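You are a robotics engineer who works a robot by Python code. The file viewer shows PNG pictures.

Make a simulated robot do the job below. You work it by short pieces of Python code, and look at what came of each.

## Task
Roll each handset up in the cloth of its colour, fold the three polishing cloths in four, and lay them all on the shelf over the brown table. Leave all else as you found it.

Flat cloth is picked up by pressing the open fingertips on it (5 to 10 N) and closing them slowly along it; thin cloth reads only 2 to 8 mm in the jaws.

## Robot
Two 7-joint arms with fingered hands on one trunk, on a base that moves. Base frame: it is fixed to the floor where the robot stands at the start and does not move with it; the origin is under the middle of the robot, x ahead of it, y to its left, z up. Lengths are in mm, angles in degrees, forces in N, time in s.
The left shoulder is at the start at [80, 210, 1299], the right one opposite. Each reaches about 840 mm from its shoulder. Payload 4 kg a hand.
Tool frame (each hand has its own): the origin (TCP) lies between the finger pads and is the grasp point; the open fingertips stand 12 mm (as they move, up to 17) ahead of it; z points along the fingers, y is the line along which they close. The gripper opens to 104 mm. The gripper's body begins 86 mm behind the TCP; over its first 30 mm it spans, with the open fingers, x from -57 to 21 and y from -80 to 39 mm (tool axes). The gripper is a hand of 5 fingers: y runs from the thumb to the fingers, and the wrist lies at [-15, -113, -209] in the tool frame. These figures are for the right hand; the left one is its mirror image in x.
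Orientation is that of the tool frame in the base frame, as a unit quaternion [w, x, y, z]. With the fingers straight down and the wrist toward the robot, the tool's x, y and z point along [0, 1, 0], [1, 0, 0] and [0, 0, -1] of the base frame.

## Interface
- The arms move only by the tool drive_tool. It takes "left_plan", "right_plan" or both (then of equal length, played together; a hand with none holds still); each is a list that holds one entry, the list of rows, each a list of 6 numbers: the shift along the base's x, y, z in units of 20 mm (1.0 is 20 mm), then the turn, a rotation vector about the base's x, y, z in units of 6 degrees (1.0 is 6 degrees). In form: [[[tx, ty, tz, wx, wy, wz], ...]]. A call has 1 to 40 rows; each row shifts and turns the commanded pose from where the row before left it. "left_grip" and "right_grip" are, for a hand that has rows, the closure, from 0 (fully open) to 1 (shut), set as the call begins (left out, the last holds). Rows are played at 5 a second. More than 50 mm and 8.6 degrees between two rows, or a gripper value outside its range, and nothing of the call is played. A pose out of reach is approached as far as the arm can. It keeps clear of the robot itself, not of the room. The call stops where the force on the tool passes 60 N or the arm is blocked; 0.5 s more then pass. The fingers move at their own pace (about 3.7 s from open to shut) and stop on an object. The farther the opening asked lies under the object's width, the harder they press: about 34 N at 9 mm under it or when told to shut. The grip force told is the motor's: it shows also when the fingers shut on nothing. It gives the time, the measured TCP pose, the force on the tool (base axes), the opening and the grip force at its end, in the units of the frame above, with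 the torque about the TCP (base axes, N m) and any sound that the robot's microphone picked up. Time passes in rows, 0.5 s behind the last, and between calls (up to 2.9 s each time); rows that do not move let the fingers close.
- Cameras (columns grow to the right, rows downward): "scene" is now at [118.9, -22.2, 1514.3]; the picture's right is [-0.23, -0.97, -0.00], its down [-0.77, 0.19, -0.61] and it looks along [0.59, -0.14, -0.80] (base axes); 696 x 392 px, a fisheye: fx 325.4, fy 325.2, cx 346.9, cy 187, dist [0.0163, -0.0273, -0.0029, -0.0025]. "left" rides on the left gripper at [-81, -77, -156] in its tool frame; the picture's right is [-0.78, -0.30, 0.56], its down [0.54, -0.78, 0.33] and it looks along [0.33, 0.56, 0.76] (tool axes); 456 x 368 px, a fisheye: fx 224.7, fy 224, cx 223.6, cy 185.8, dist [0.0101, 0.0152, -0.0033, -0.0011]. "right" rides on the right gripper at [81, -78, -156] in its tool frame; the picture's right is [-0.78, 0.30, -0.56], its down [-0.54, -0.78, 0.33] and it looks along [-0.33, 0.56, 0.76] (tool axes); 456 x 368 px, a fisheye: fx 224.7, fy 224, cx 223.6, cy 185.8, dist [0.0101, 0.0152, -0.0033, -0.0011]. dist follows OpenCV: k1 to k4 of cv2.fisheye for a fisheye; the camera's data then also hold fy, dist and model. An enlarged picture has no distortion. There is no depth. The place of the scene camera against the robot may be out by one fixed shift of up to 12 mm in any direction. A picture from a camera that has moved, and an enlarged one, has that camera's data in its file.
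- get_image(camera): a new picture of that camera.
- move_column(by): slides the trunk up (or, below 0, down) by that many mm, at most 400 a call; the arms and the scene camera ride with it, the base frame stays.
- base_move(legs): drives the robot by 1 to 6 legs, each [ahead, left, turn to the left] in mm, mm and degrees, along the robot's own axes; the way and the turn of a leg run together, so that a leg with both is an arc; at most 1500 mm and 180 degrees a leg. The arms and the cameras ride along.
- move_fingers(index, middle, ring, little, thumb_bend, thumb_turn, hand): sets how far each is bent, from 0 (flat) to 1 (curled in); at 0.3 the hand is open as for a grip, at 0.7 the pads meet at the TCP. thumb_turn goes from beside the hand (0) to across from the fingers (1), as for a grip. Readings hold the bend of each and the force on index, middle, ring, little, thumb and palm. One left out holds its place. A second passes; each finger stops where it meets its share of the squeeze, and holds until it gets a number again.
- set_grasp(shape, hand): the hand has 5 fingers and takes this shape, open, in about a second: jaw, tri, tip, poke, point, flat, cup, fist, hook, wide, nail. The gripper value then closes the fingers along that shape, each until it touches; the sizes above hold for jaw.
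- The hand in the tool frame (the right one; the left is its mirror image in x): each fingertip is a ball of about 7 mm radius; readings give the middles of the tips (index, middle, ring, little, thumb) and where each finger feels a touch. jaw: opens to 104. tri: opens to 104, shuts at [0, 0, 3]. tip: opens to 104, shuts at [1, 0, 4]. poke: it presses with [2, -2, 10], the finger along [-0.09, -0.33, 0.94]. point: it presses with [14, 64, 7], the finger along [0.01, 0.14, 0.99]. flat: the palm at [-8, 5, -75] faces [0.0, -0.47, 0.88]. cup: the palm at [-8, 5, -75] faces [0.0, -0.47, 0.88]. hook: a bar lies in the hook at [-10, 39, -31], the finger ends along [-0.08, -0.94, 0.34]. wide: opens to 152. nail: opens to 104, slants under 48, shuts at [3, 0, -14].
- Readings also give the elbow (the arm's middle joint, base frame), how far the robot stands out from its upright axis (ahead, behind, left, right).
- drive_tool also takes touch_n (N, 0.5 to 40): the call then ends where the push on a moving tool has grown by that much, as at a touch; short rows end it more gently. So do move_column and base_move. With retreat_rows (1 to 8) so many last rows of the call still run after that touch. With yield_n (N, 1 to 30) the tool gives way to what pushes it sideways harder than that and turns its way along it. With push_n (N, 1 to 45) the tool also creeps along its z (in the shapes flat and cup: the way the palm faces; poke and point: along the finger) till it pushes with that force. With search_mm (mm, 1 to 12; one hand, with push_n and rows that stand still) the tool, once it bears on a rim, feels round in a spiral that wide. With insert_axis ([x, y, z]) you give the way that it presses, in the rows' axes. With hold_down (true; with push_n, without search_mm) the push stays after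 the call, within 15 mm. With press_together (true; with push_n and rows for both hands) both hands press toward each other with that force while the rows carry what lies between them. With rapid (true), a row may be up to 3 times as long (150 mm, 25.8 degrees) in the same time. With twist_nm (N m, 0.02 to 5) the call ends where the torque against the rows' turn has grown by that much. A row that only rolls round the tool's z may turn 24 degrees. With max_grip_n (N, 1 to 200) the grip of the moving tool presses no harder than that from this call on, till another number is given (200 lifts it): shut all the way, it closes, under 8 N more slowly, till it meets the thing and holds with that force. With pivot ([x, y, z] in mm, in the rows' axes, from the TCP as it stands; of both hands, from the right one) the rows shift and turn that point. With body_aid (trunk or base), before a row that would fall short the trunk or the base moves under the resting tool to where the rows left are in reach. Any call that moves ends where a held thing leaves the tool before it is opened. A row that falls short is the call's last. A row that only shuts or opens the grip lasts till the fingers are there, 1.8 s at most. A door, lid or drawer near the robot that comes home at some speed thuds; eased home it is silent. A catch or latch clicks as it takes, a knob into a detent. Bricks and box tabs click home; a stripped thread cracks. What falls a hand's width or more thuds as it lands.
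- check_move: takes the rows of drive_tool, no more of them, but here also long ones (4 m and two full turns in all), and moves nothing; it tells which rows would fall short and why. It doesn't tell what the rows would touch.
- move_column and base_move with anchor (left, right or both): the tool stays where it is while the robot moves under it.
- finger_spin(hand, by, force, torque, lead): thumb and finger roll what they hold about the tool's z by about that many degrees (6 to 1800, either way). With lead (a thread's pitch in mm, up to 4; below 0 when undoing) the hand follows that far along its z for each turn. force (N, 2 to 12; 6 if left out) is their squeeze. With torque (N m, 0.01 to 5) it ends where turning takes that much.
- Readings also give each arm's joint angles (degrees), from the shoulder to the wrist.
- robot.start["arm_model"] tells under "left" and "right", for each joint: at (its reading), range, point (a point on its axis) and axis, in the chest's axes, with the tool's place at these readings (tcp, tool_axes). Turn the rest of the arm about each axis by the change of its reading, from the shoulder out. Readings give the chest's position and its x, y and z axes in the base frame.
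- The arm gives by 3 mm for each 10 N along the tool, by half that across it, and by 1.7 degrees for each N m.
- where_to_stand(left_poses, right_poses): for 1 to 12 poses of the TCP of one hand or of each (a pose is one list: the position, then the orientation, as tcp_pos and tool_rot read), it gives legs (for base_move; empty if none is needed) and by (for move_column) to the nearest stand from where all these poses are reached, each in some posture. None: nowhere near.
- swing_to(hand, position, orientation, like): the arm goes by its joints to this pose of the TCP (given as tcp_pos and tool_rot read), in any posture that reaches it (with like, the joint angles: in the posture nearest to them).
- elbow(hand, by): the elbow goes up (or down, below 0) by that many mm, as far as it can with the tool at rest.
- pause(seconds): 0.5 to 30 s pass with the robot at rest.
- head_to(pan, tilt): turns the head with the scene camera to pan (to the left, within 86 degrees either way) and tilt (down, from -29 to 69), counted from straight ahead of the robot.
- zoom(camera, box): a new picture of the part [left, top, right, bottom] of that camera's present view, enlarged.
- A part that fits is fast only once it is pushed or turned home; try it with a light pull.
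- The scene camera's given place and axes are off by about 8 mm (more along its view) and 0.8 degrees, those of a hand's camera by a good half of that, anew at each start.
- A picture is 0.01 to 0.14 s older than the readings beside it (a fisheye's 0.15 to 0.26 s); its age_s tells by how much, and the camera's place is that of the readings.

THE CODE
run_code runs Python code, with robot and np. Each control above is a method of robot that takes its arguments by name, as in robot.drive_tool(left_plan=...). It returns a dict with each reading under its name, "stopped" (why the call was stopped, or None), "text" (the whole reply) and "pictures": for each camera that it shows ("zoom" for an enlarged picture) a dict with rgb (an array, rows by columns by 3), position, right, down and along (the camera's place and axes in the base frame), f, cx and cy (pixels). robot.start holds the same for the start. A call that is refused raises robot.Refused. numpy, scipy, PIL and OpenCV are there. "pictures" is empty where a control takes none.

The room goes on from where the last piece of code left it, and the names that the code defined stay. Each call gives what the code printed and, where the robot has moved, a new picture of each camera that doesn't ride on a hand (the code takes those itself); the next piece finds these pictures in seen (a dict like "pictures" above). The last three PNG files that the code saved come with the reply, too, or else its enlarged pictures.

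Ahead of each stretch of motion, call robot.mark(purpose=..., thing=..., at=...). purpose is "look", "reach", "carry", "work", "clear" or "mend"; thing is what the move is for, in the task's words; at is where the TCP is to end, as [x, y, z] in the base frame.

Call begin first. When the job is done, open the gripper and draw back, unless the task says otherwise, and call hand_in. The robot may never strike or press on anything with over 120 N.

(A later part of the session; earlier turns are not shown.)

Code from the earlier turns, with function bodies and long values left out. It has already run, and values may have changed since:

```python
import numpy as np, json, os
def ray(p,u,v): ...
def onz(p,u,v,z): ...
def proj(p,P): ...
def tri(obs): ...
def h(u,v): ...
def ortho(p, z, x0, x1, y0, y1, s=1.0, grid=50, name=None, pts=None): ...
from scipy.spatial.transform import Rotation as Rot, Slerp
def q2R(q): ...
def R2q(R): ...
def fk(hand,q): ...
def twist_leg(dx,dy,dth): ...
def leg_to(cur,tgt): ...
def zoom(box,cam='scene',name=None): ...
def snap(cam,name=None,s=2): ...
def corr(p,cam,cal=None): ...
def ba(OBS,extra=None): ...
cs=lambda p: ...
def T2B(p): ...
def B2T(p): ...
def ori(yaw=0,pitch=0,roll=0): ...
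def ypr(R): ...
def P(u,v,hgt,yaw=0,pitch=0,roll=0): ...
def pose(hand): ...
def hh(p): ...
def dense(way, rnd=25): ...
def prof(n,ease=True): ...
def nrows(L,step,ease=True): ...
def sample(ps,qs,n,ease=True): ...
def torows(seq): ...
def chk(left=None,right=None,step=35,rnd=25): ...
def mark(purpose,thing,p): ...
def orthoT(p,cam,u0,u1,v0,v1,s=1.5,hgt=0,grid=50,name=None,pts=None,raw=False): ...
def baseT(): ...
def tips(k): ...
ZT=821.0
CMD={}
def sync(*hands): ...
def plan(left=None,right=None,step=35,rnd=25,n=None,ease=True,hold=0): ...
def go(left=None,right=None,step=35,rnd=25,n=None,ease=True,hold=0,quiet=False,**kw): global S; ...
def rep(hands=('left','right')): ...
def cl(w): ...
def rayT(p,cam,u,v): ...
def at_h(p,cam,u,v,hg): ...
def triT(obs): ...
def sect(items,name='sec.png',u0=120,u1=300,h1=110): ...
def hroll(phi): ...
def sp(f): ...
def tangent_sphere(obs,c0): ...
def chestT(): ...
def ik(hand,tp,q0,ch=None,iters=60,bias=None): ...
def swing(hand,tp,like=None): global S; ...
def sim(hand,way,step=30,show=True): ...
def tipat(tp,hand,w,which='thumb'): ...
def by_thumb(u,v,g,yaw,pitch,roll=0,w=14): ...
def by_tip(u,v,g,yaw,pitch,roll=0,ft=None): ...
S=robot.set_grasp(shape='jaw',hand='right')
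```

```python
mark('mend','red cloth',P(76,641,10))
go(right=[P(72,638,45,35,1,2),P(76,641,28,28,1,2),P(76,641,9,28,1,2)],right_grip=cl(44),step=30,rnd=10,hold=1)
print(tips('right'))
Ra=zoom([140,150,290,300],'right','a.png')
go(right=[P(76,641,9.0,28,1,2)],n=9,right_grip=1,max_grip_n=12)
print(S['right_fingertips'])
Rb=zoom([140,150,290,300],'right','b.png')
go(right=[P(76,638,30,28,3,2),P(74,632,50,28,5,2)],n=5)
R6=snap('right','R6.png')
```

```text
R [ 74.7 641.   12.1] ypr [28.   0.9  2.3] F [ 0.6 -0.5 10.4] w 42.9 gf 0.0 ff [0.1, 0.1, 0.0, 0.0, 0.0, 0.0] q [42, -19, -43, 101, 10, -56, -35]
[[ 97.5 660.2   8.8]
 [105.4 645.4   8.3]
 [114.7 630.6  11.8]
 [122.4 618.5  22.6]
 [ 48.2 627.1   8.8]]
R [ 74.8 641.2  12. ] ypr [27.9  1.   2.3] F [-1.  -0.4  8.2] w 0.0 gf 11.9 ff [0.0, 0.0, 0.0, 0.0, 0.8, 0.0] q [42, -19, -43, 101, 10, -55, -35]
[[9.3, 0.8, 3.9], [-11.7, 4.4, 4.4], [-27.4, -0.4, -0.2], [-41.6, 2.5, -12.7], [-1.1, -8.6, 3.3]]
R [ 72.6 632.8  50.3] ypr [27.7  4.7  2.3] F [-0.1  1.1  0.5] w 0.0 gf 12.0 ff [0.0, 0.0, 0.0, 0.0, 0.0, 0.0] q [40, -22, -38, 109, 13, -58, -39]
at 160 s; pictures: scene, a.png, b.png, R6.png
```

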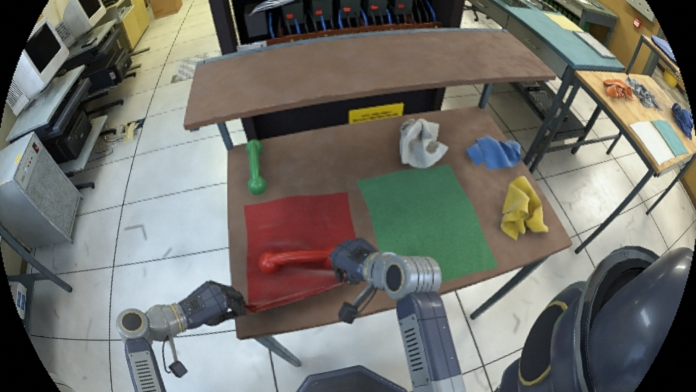

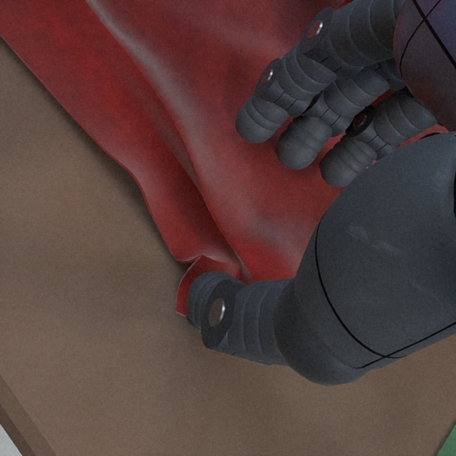

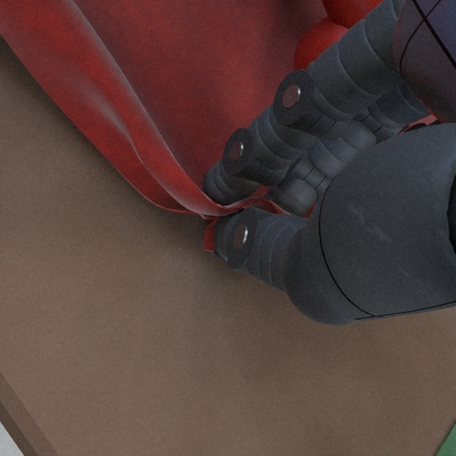

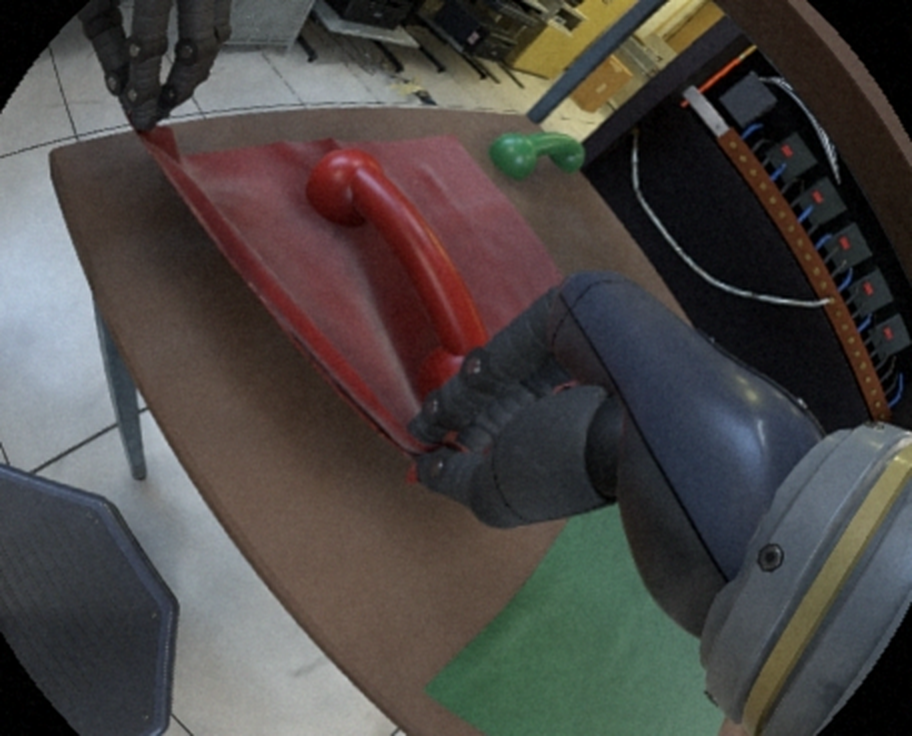

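```python
C4=zoom([225,175,375,325],name='c.png')
orthoT(C4,'scene',0,400,560,920,s=2,hgt=14,name='o0.png')
orthoT(R6,'right',0,400,560,920,s=2,hgt=14,name='o1.png')
```

```text
at 160 s; pictures: c.png, o0.png, o1.png
```

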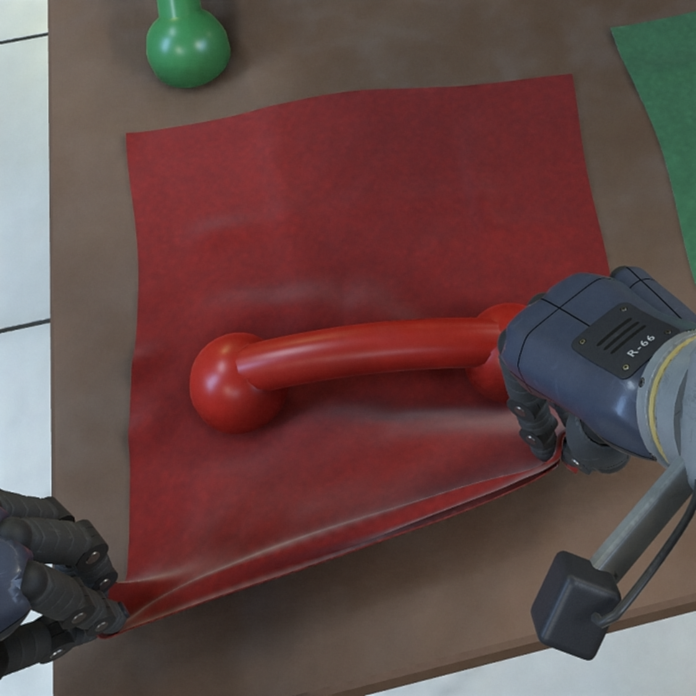

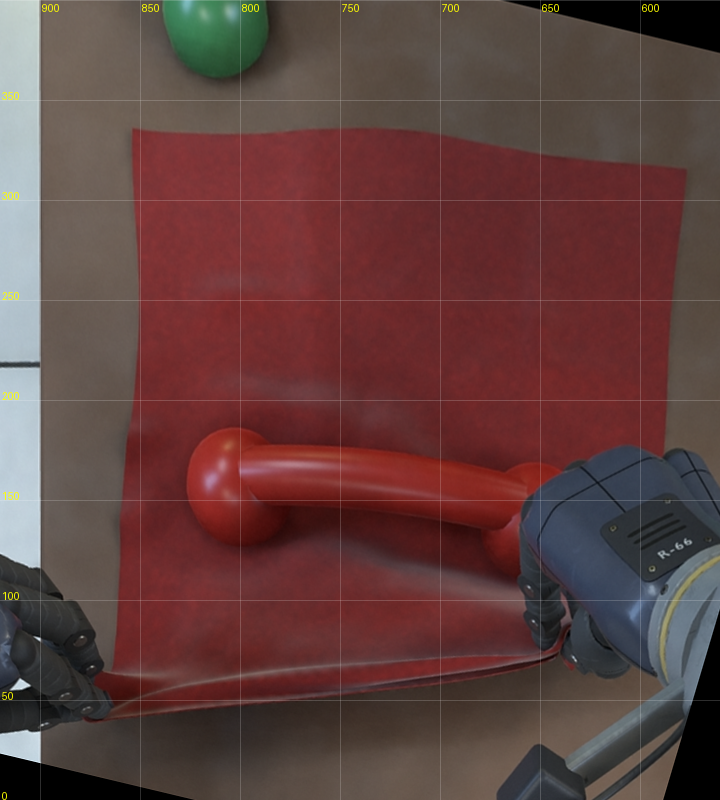

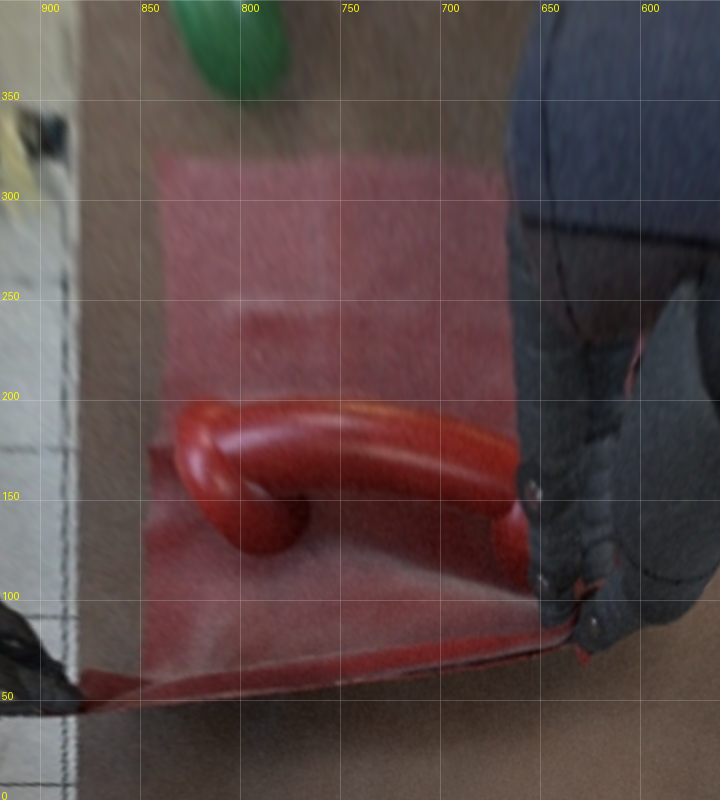

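```python
mark('work','red cloth',P(196,855,25))
wl=[P(70,860,85,-48,15,-4),P(125,856,100,-36,0,-4),P(178,855,70,-28,-12,-4),P(198,854,26,-25,-18,-4)]
wr=[P(92,634,66,24,0,3),P(128,634,72,20,-8,4),P(160,634,66,18,-14,4),P(180,634,54,16,-18,4)]
chk(left=wl,right=wr)
go(left=wl,right=wr,step=22,rnd=10)
R6=snap('right','R6.png'); L6=snap('left','L6.png'); C4=zoom([225,175,375,325],name='c.png')
```

```text
every row is in reach
left fingertips at the last pose, as now bent (base frame): [[1341.0, -134.0, 844.0], [1356.0, -139.0, 844.0], [1371.0, -146.0, 846.0], [1383.0, -159.0, 857.0], [1351.0, -129.0, 848.0]]
right fingertips at the last pose, as now bent (base frame): [[1138.0, -104.0, 871.0], [1117.0, -109.0, 869.0], [1101.0, -111.0, 873.0], [1088.0, -119.0, 883.0], [1126.0, -97.0, 875.0]]
L [196.5 851.8  27.8] ypr [-25.1 -18.1  -3.9] F [-0.7 -4.1  2. ] w 0.0 gf 12.1 ff [0.1, 0.0, 0.0, 0.0, 0.0, 0.1] q [-28, 25, 35, 74, -2, -80, -30]
R [179.1 634.4  54.7] ypr [ 15.9 -18.1   4.4] F [-2.9  1.6  4. ] w 0.0 gf 11.8 ff [0.1, 0.1, 0.0, 0.0, 0.0, 0.0] q [23, 30, -55, 81, 23, -79, 17]
at 164 s; pictures: scene, R6.png, L6.png, c.png
```

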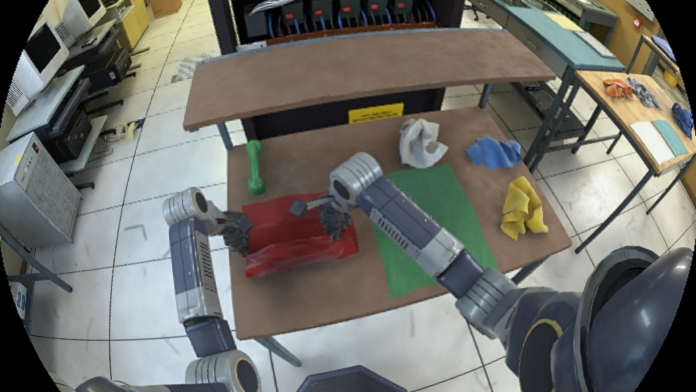

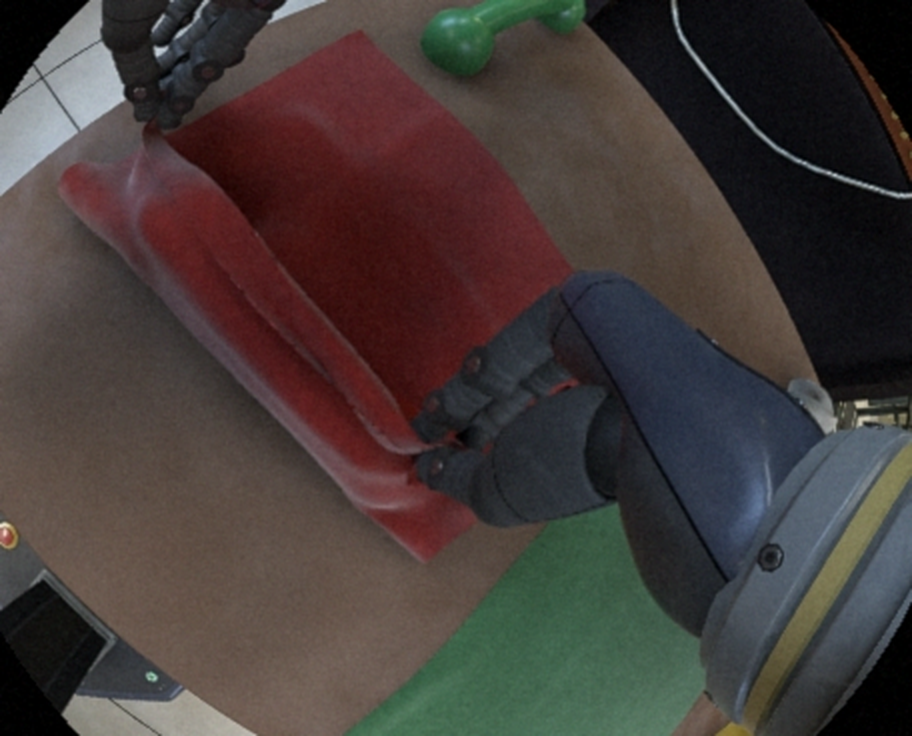

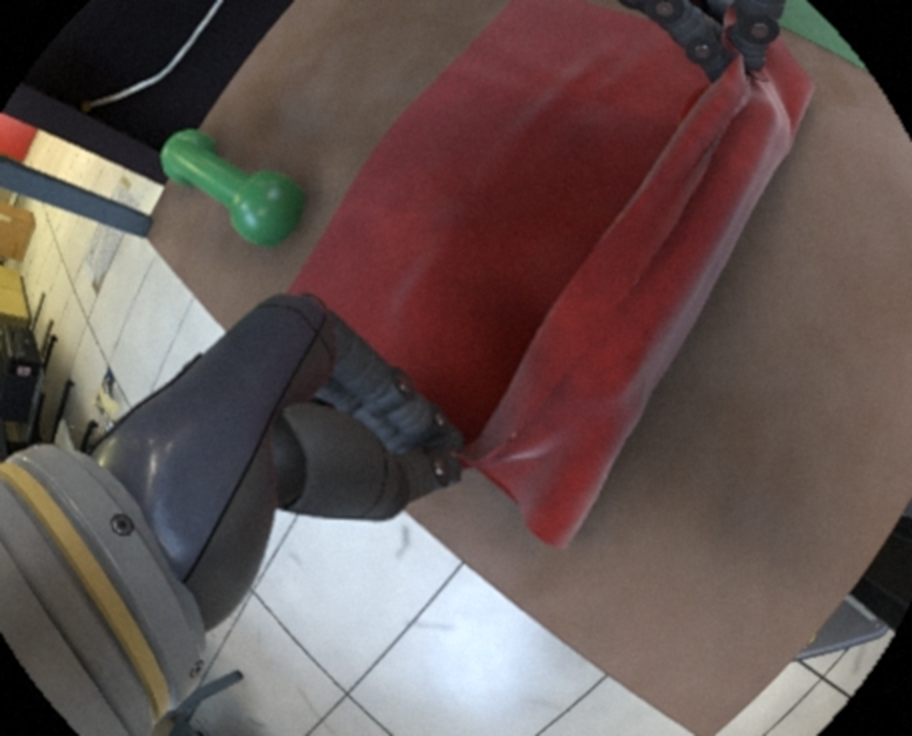

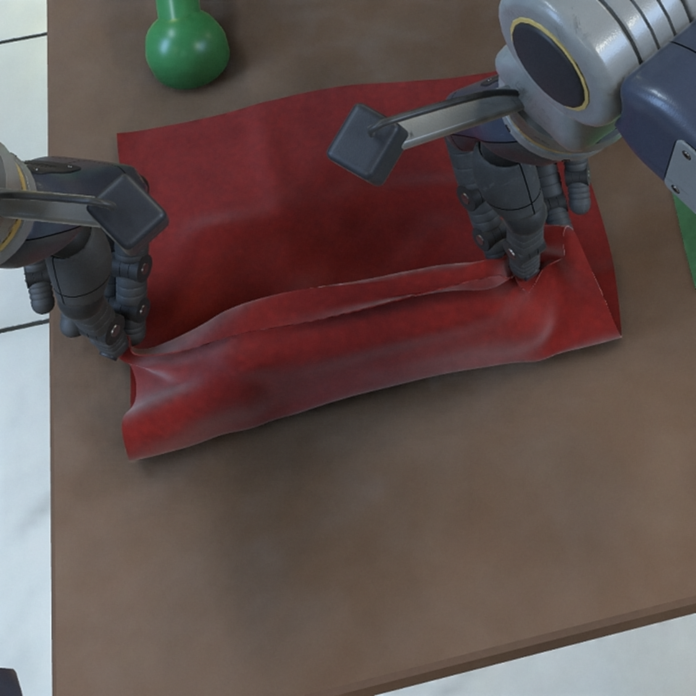

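```python
go(right=[P(184,638,54,14,-10,4)],n=5,right_grip=cl(40))
go(right=[P(172,634,85,14,8,4)],n=5,quiet=True)
Ra=zoom([100,130,290,320],'right','a.png'); Lb=zoom([260,0,430,170],'left','b.png'); C4=zoom([225,175,375,325],name='c.png')
```

```text
R [183.2 637.   54.3] ypr [ 13.8 -10.    4.5] F [ 0.1 -1.9  2.3] w 41.0 gf 0.0 ff [0.1, 0.1, 0.0, 0.1, 0.1, 0.0] q [28, 23, -56, 86, 16, -72, 17]
at 167 s; pictures: scene, a.png, b.png, c.png
```

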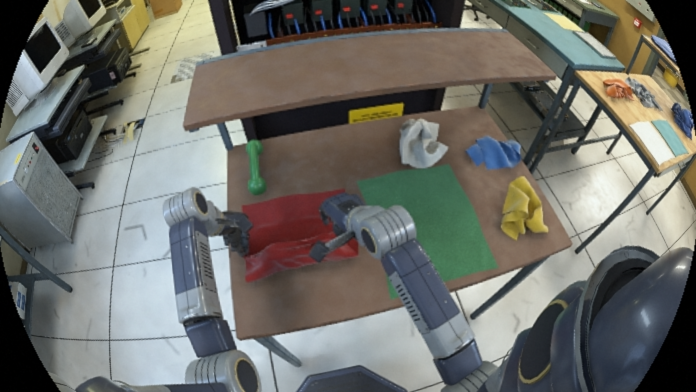

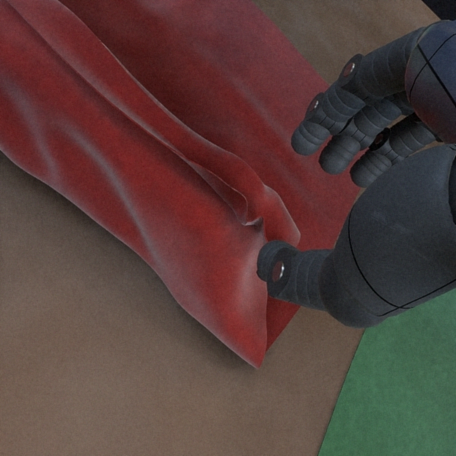

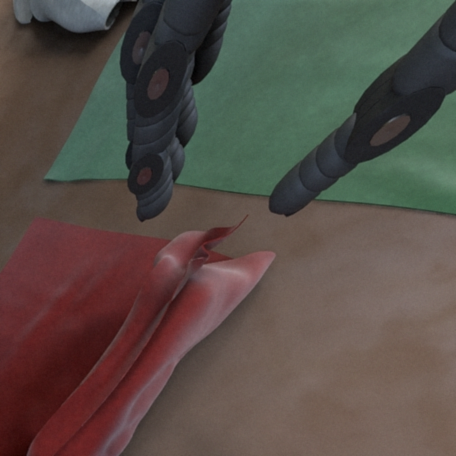

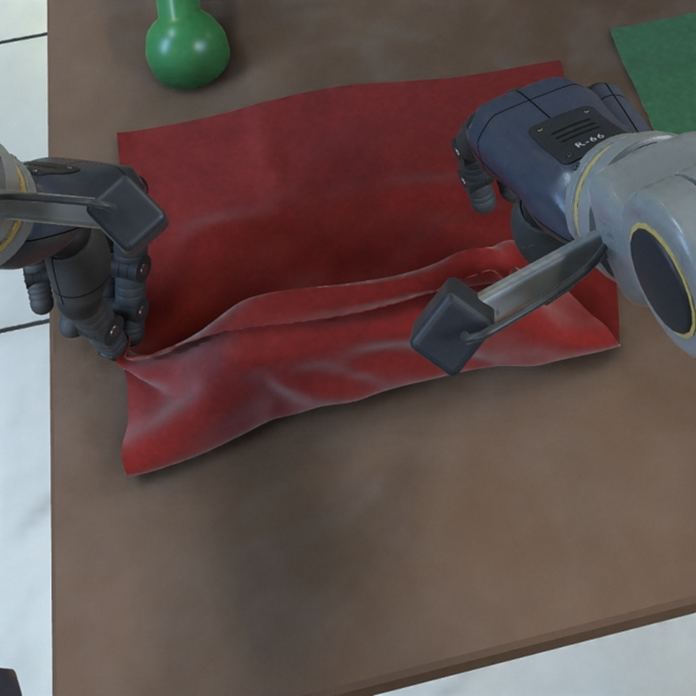

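```python
print('corner',triT([(Ra,'right',261,216),(Lb,'left',247,215)]),triT([(Ra,'right',245,224),(Lb,'left',247,215)]))
print('fold end',triT([(Ra,'right',300,236),(Lb,'left',192,231)]))
print('near end R',triT([(Ra,'right',260,368),(Lb,'left',275,253),(C4,'scene',620,347)]))
sect([((C4,'scene',380,388),'red'),((C4,'scene',380,279),'red'),((C4,'scene',380,302),'orange'),
      ((Ra,'right',70,207),'blue'),((Ra,'right',148,95),'blue'),((Ra,'right',130,112),'cyan'),
      ((Lb,'left',143,420),'green'),((Lb,'left',80,388),'green'),((Lb,'left',105,395),'lime')],u0=90,u1=270)
print([ (onz(corr(C4,'scene'),*q,ZT)) for q in ((118,133),)], [hh(B2T(onz(corr(C4,'scene'),*q,ZT))) for q in ((118,133),(350,85),(560,61))])
```

```text
corner (array([154.4, 644.4,  76.4]), array([1.3, 1.3])) (array([151.5, 646.2,  74.9]), array([4.8, 4.8]))
fold end (array([181.6, 614.3,  41.2]), array([0.1, 0.1]))
near end R (array([130.4, 591.1,  12.3]), array([2.3, 3. , 2.4]))
scene red [128.6 725.   30. ]
scene red [192.2 715.4  30. ]
scene orange [178.2 717.5  30. ]
right blue [125.  706.2  30. ]
right blue [193.7 722.5  30. ]
right cyan [178.8 721.5  30. ]
left green [136.8 730.3  30. ]
left green [186.3 728.1  30. ]
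left lime [167.7 725.4  30. ]
[array([1346.3, -286.2,  821. ])] [array([348.1, 861.4,   0. ]), array([350.7, 714.7,  -0. ]), array([337.7, 579. ,   0. ])]
at 167 s; pictures: sec.png
```

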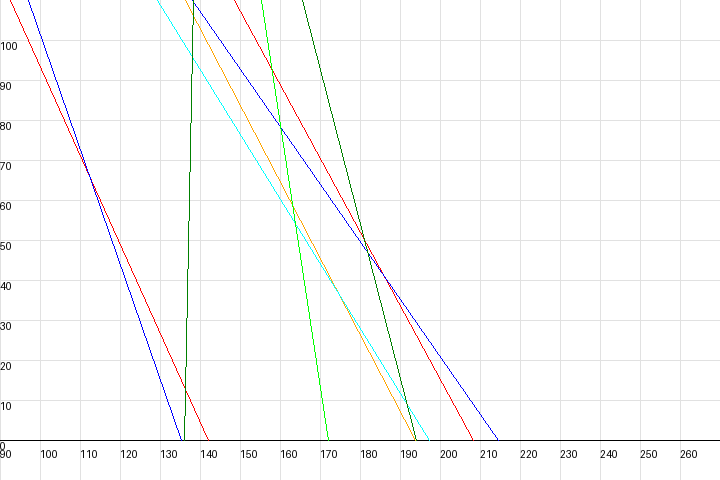

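```python
Ra=zoom([175,200,235,260],'right','a.png'); Lb=zoom([325,60,385,120],'left','b.png')
print(tips('right'))
```

```text
[[195.7 647.1  85. ]
 [200.  631.2  83.4]
 [205.1 614.3  86. ]
 [208.5 600.   96.8]
 [143.9 628.2  77.5]]
at 167 s; pictures: a.png, b.png
```

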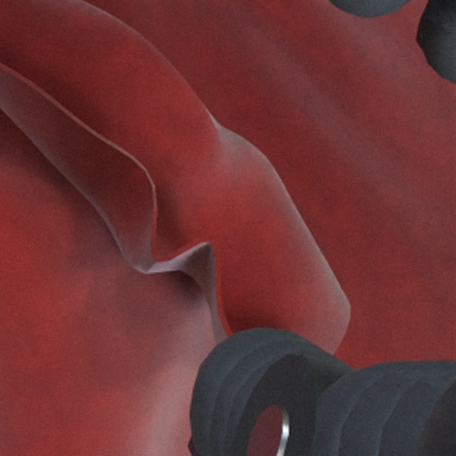

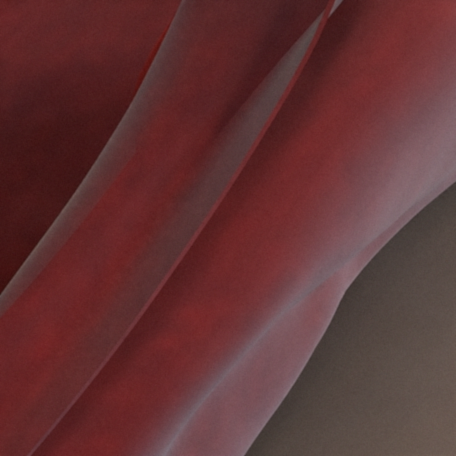

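```python
mark('work','red cloth',P(197,620,16))
S=robot.set_grasp(shape='poke',hand='right')
ft=np.array([1.5,0.5,3.9])
w=[by_tip(135,690,66,25,20,0,ft),by_tip(140,700,57.5,25,22,0,ft),by_tip(162,700,57.5,25,18,0,ft),by_tip(184,700,46,25,5,0,ft),by_tip(195,695,25,25,-10,0,ft)]
sim('right',w)
go(right=w,step=16,rnd=6); print(S['right_fingertips'][0],tips('right')[0])
Lb=zoom([250,0,430,180],'left','b.png'); Ra=zoom([80,110,290,320],'right','a.png')
```

```text
end [ 19.  34. -67.  74.  22. -64.  20.   0.] min [ 19. -17. -74.  74.   2. -64. -28.   0.] max [ 45.  34. -49. 102.  22. -33.  20.   0.] elbow [-78.1 435.3 241.8]
off by [-1.6  6.6 20.2]
R [194.2 700.3  49.1] ypr [24.9 -9.9  1. ] F [-8.7  1.8 43.5] w 0.0 gf 0.0 ff [34.1, 0.0, 0.1, 0.0, 0.0, 0.0] q [18, 35, -64, 76, 23, -67, 20]
[6.5, -18.2, -7.7] [176.5 699.1  59.9]
at 173 s; pictures: scene, b.png, a.png
```

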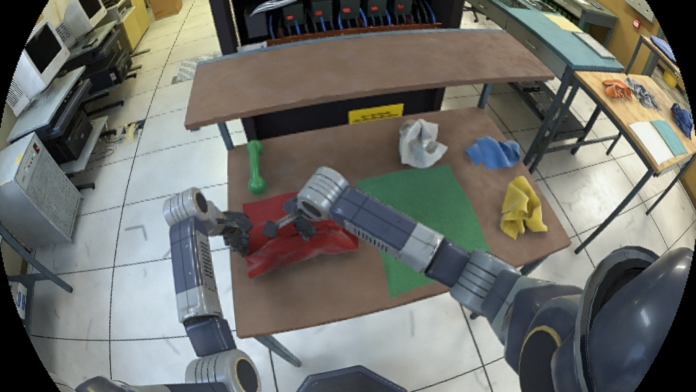

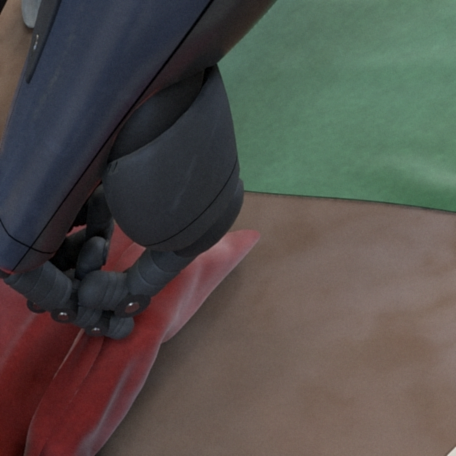

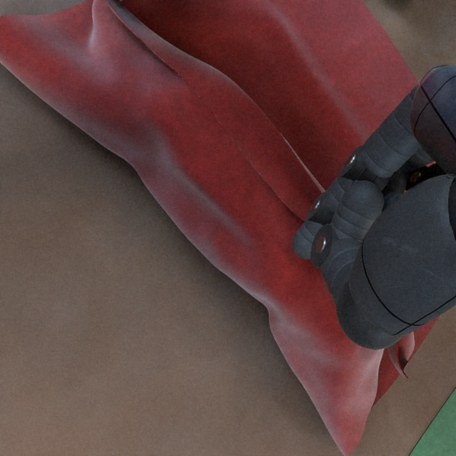

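```python
mark('mend','red cloth',P(165,660,110))
CMD['right']=w[-1]
go(right=[P(186,699,70,25,-8,1),P(170,650,115,22,5,2)],step=30,rnd=10)
Lb=zoom([230,0,430,260],'left','b.png'); Ra=zoom([60,60,290,320],'right','a.png'); C4=zoom([225,175,375,325],name='c.png')
```

```text
R [169.  650.5 115. ] ypr [22.2  5.1  2.4] F [ 1.  -0.6 -0.3] w 0.0 gf 0.0 ff [0.0, 0.1, 0.1, 0.1, 0.0, 0.1] q [46, 16, -72, 104, 13, -66, 8]
at 175 s; pictures: scene, b.png, a.png, c.png
```

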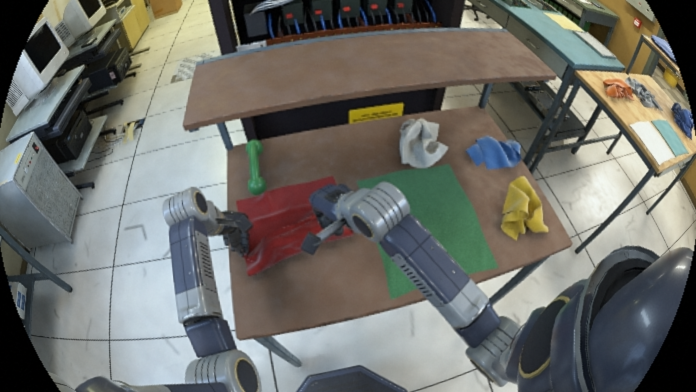

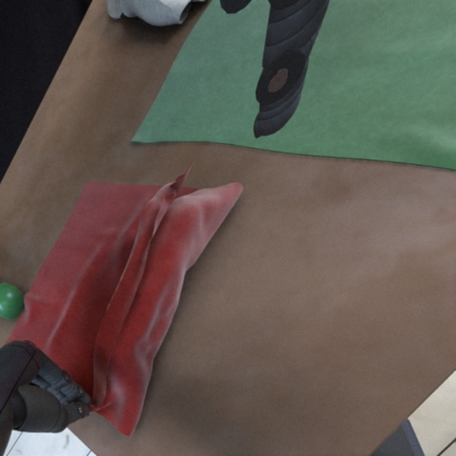

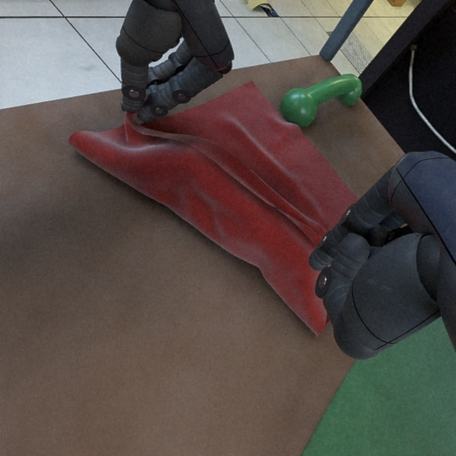

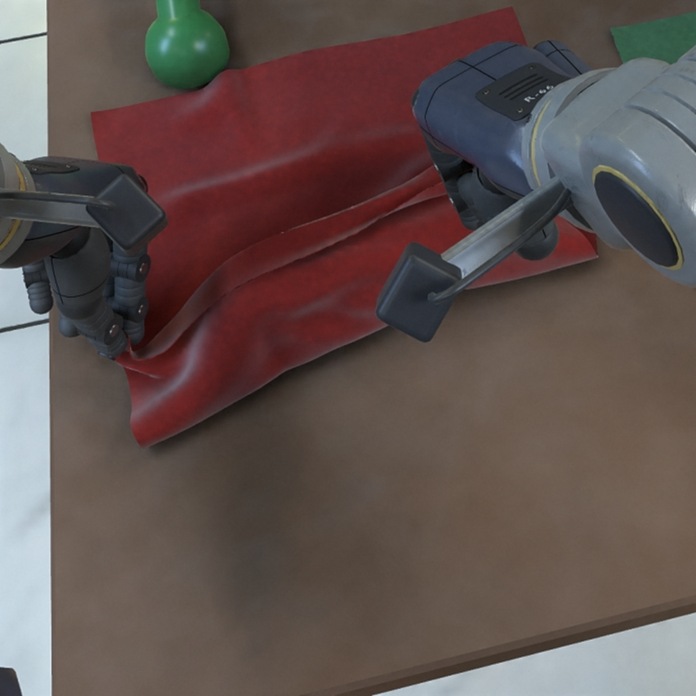

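```python
Lb=zoom([250,90,400,240],'left','b.png'); Ra=zoom([90,100,250,260],'right','a.png')
orthoT(C4,'scene',80,420,560,920,s=2.3,hgt=25,name='o0.png')
```

```text
at 175 s; pictures: b.png, a.png, o0.png
```

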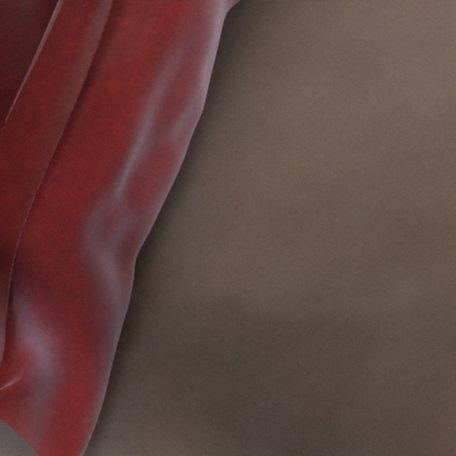

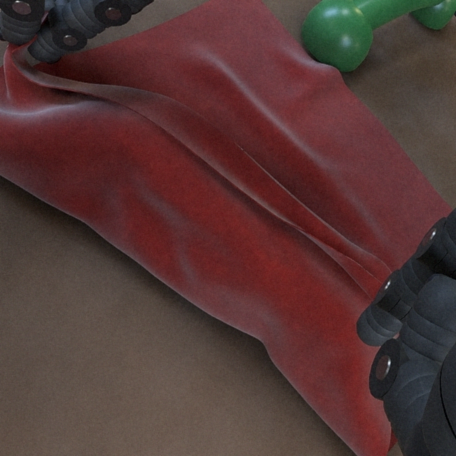

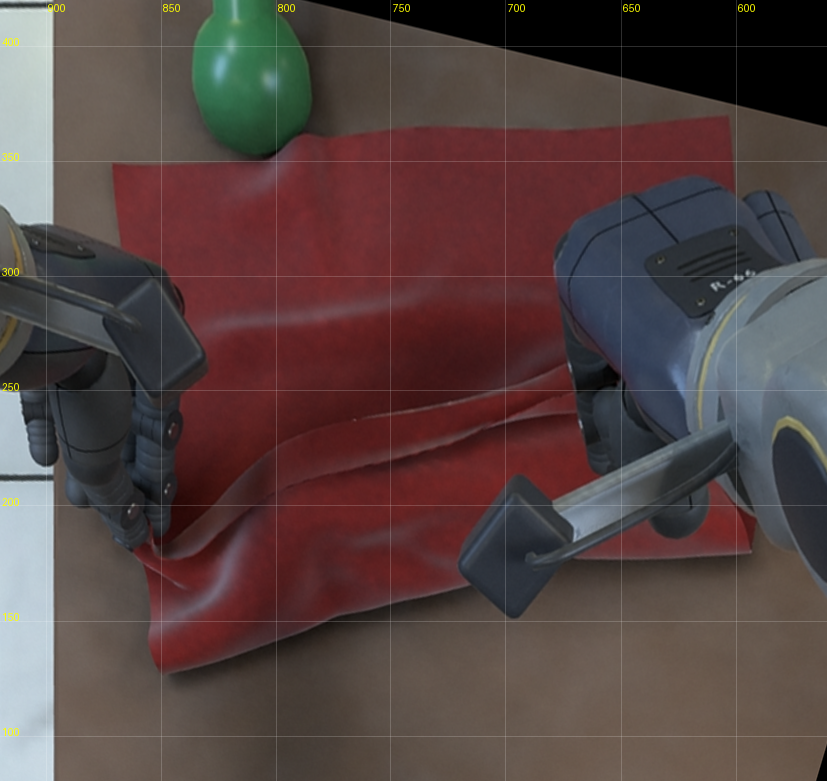

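```python
print(triT([(Ra,'right',240,146),(C4,'scene',282,233)]),triT([(Ra,'right',303,229),(C4,'scene',385,215)]))
print('dents',triT([(Ra,'right',83,222),(C4,'scene',282,372),(Lb,'left',136,262)]))
sect([((C4,'scene',345,345),'red'),((C4,'scene',345,211),'red'),((C4,'scene',345,235),'orange'),
      ((Ra,'right',180,295),'blue'),((Ra,'right',280,181),'blue'),((Ra,'right',255,198),'cyan'),
      ((Lb,'left',193,135),'green'),((Lb,'left',42,22),'green'),((Lb,'left',100,40),'lime')],u0=130,u1=310)
```

```text
(array([233.3, 762.2,  37.2]), array([4.1, 4.1])) (array([215.1, 704.5,  59.1]), array([1.5, 1.5]))
dents (array([163.1, 774.9,   2.2]), array([1.4, 3. , 2.1]))
scene red [157.2 739.7  30. ]
scene red [239.9 728.6  30. ]
scene orange [224.3 730.7  30. ]
right blue [161.6 714.9  30. ]
right blue [248.6 734.7  30. ]
right cyan [227.9 734.   30. ]
left green [170.1 730.4  30. ]
left green [244.  715.2  30. ]
left lime [218.7 713.2  30. ]
at 175 s; pictures: sec.png
```

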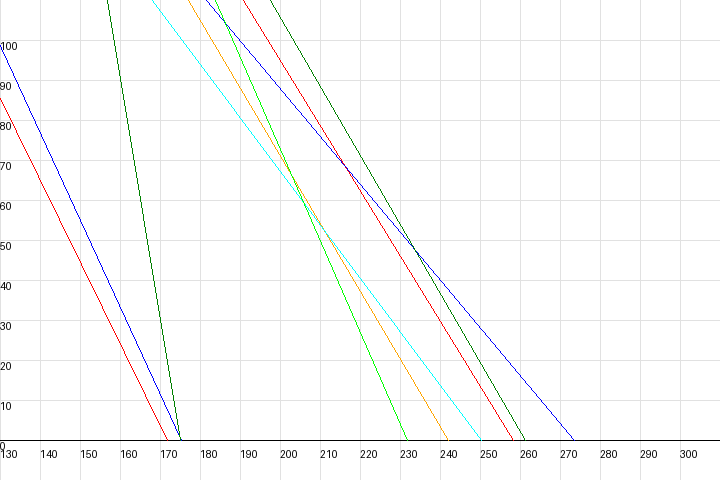

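```python
def hroll(phi):
    p=np.radians(phi)
    return 36*np.cos(p)+22*np.sin(p) if phi<58 else 26+22*np.cos(p)
def stroke(u0,v0,yaw0,th0,th1,du,yaw1=None,lift=5,deep=4,rl=2,k=10):
    out=[]; yaw1=yaw0 if yaw1 is None else yaw1
    for f in np.linspace(0,1,k+1):
        phi=f*(th0-th1); R=ori(yaw0+(yaw1-yaw0)*f,th0-phi,rl)
        c=np.array([u0+du*f,v0,ZT+hroll(phi)+lift*min(1,f*4)])
        out.append((c+R.apply([0,0,deep]),R))
    return out
W=stroke(200,735,10,48,-50,-20,yaw1=4)
q0=S['right_joint angles']
for b in ([40,30,-70,80,-30,-50,40],[60,50,-90,80,-60,-50,80],[30,10,-50,80,-60,-30,60]):
    q,e,el=ik('right',W[0],b,bias=b); print('start',q.round(),round(e,1),el)
    for tp in W[1:]: q,e,el=ik('right',tp,q)
    print('  end',q.round(),round(e,1),el)
o=sim('right',[P(160,700,110,12,30,2),P(168,728,85,10,46,2)]+W); print(o[::3].round())
```

```text
start [  29.   25. -109.   65.  -77.  -57.  124.] 0.0 [-119.3  424.   224.4]
  end [-16.  61. -60.  16.  61. -81.  26.] 0.0 [ 27.  560.1 338.8]
start [  31.   24. -108.   65.  -79.  -56.  124.] 0.0 [-127.8  425.6  220.7]
  end [-16.  61. -58.  16.  59. -81.  26.] 0.0 [ 26.  560.8 337.5]
start [  23.    1.  -64.   65. -119.  -33.  129.] 0.0 [-236.   491.6  193.2]
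  end [-18.  59. -44.  16.  46. -83.  25.] 0.0 [ 18.2 567.7 327.9]
end [107. -61. -90.  41. -69. -82.  -3. 205.] min [ 45. -63. -90.  41. -69. -82. -29.   0.] max [107.  17. -56. 105.  13.  21.   9. 205.] elbow [-166.2  763.6  348.4]
[[ 46.  17. -71. 103.  13. -66.   9.   0.]
 [ 57. -15. -69. 105.  -3. -45. -11.   0.]
 [ 46. -27. -56.  97.  -6. -10. -16.   0.]
 [ 54. -22. -65.  75.  -3.  18. -15.   0.]
 [ 68. -25. -73.  76.  -3.   4. -20.   0.]
 [ 83. -41. -74.  83. -15. -20. -28.   0.]
 [ 98. -56. -74.  80. -37. -36. -28.   0.]
 [107. -61. -81.  70. -56. -52. -16.  27.]
 [107. -60. -90.  56. -62. -70.  -7. 120.]
 [107. -61. -90.  43. -69. -81.  -4. 196.]]
at 175 s; pictures: none, as the robot has not moved
```

```python
def swingchk(hand,qt,n=10):
    c,A=chestT(); q0=np.array(S[hand+'_joint angles']); out=[]
    for f in np.linspace(0,1,n+1):
        x,R,pts,_=fk(hand,q0+(np.array(qt)-q0)*f); out.append(np.r_[hh(c+A@x),ypr(Rot.from_matrix(A@R)),hh(c+A@pts[5])])
    print(np.array(out).round())
mark('work','red cloth',P(222,853,18))
go(left=[P(214,854,30,-25,-18,-4),P(224,853,19,-25,-18,-4)],step=12,rnd=5,touch_n=8)
Ra=zoom([90,100,250,260],'right','a.png')
mark('clear','red cloth',P(170,935,120))
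go(left=[CMD['left']],n=2,left_grip=cl(22),quiet=True)
go(left=[P(232,868,50,-25,-15,-4),P(170,935,120,-25,5,-4)],step=35,rnd=10)
S=robot.set_grasp(shape='jaw',hand='right')
tp=P(152,722,100,10,46,2); qq=ik('right',tp,[30,24,-105,70,-75,-55,120],bias=[35,25,-100,70,-75,-55,120]); print(qq); swingchk('right',qq[0])
C4=zoom([225,175,375,325],name='c.png'); L6=snap('left','L6.png')
```

```text
L [222.6 852.3  20.1] ypr [-25.  -18.   -3.8] F [ 0.4 -0.7  1. ] w 0.0 gf 12.0 ff [0.1, 0.0, 0.0, 0.1, 0.0, 0.0] q [-24, 30, 34, 66, -4, -77, -31]
L [167.8 934.2 122.4] ypr [-25.    5.   -3.8] F [ 1.1 -1.  -0.9] w 21.3 gf 0.1 ff [0.1, 0.0, 0.0, 0.0, 0.0, 0.1] q [-21, 11, 44, 103, 25, -84, -44]
(array([  46.8,   30.8, -128.6,   90. ,  -66. ,  -64.7,  108.8]), 3.727472246908974e-13, array([-125.3,  375.5,  242.3]))
[[167. 652. 115.  22.   5.   2.  54. 581. 313.]
 [168. 651. 103.  18.   4.  -1.  49. 599. 303.]
 [170. 650.  93.  14.   6.  -3.  41. 616. 291.]
 [174. 650.  87.  10.   8.  -6.  32. 631. 278.]
 [177. 651.  84.   7.  12.  -8.  21. 644. 264.]
 [180. 655.  84.   6.  18.  -8.   9. 654. 249.]
 [182. 662.  85.   5.  23.  -8.  -5. 661. 233.]
 [181. 673.  89.   5.  29.  -7. -20. 666. 216.]
 [177. 686.  93.   6.  35.  -5. -36. 667. 198.]
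 [167. 703.  97.   8.  41.  -2. -53. 665. 181.]
 [152. 722. 100.  10.  46.   2. -69. 660. 163.]]
at 180 s; pictures: scene, a.png, c.png, L6.png
```

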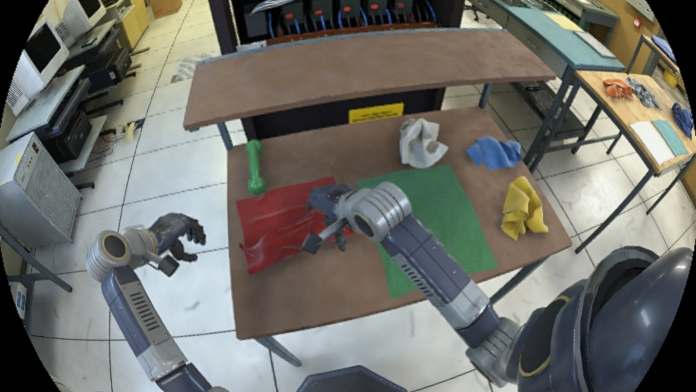

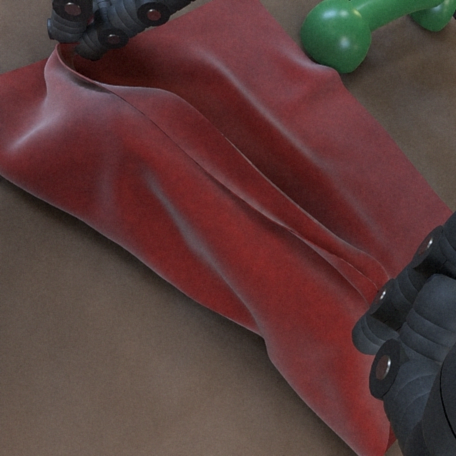

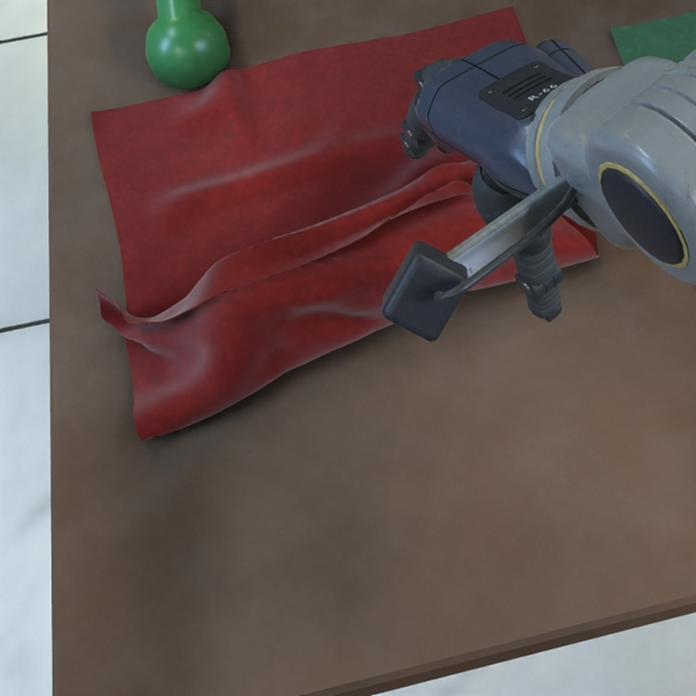

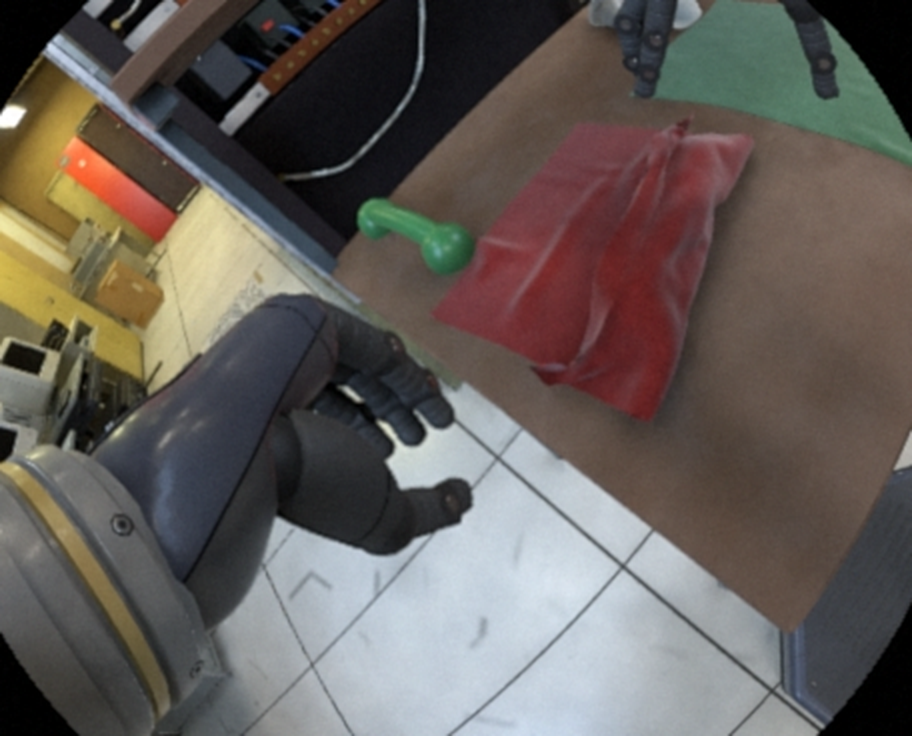

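```python
tp=P(172,730,108,10,25,2); qq=ik('right',tp,[40,25,-90,85,-25,-55,60],bias=[45,35,-100,85,-30,-55,65]); print(qq); swingchk('right',qq[0],5)
mark('reach','red handset in its cloth',P(200,735,30))
swing('right',tp,qq[0])
Ra=zoom([100,130,280,310],'right','a.png'); Lb=zoom([220,50,390,220],'left','b.png')
```

```text
(array([  41.5,   25.3, -103.1,   97.6,  -30.4,  -57.2,   70.2]), 3.4838338570271113e-13, array([-140. ,  403.8,  224.2]))
[[167. 652. 115.  22.   5.   2.  54. 581. 313.]
 [171. 662. 108.  18.   6.   0.  46. 605. 304.]
 [175. 674. 104.  14.   9.  -1.  35. 628. 292.]
 [177. 690. 104.  12.  14.  -1.  22. 647. 279.]
 [177. 708. 105.  10.  19.  -0.   6. 663. 265.]
 [172. 730. 108.  10.  25.   2. -12. 675. 249.]]
R [171.9 729.7 108.2] ypr [ 9.9 25.   2. ] F [ 0.8 -0.9 -0.2] w 97.7 gf 0.0 ff [0.0, 0.0, 0.0, 0.0, 0.0, 0.0] q [43, 23, -103, 98, -31, -57, 68]
at 183 s; pictures: scene, a.png, b.png
```

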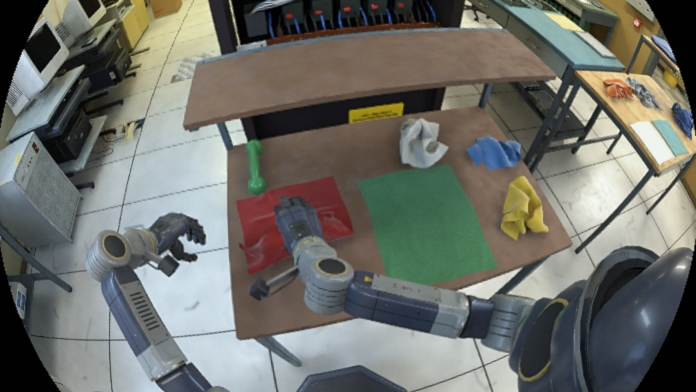

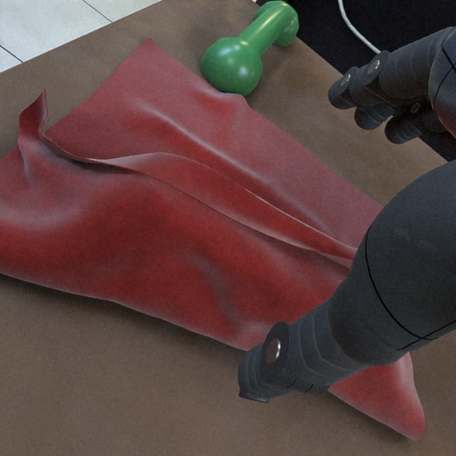

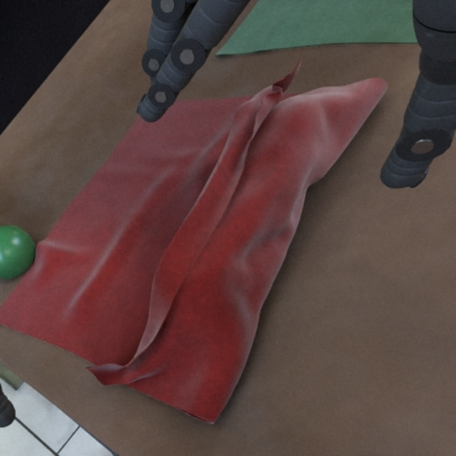

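```python
go(right=[P(184,733,82,10,25,2)],n=8,right_grip=cl(50),quiet=True)
go(right=[P(203.5,736,28.5,10,25,2)],n=8,ease=False,touch_n=7)
print(tips('right'))
Ra=zoom([100,130,280,310],'right','a.png'); Lb=zoom([220,50,390,220],'left','b.png')
```

```text
R [204.  735.4  28.1] ypr [10.1 25.   2. ] F [0.3 0.4 1.4] w 50.2 gf 0.1 ff [0.1, 0.1, 0.0, 0.1, 0.1, 0.1] q [32, 22, -93, 78, -40, -44, 80]
[[233.6 746.3  39. ]
 [236.7 729.9  37.5]
 [238.1 713.9  40.7]
 [238.4 697.6  52.6]
 [175.6 731.1  11.9]]
at 190 s; pictures: scene, a.png, b.png
```

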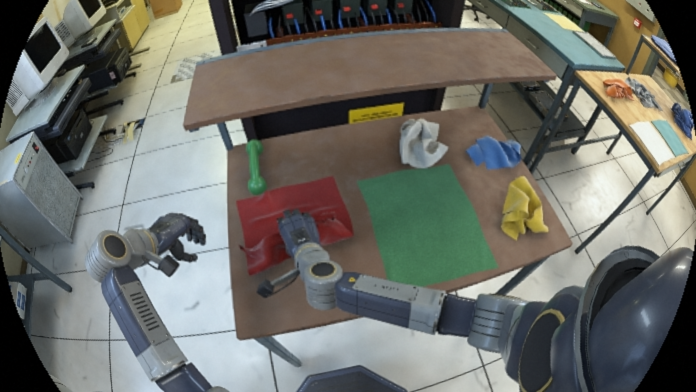

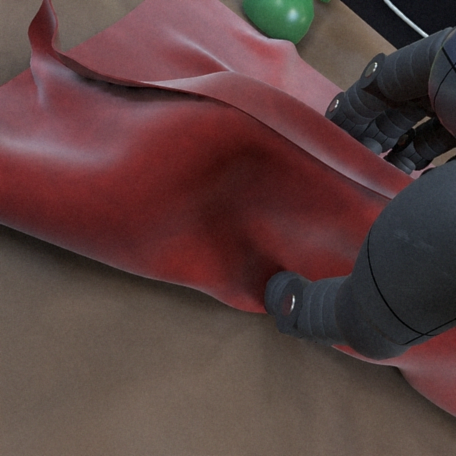

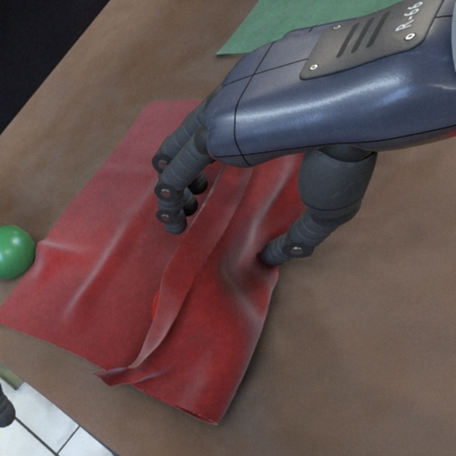

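```python
go(right=[P(204.5,736,31,10,37,2)],n=4,hold=4,right_grip=1,max_grip_n=25)
print(S['right_fingertips']); print(tips('right'))
Ra=zoom([100,130,280,310],'right','a.png'); Lb=zoom([220,50,390,220],'left','b.png')
```

```text
R [205.2 735.9  30.1] ypr [ 9.9 37.   1.9] F [ 0.7 -0.6  0.7] w 22.4 gf 20.1 ff [12.2, 2.9, 0.4, 1.1, 5.3, 0.1] q [37, 17, -99, 73, -69, -42, 102]
[[6.0, 18.6, 4.3], [-11.0, 11.2, 3.1], [-28.1, 15.5, -0.6], [-42.2, 25.0, -11.9], [1.4, -14.7, 0.7]]
[[221.2 744.9  38. ]
 [218.  727.1  34.1]
 [222.5 710.4  39.2]
 [226.  696.3  53.5]
 [193.8 735.3  20.7]]
at 192 s; pictures: scene, a.png, b.png
```

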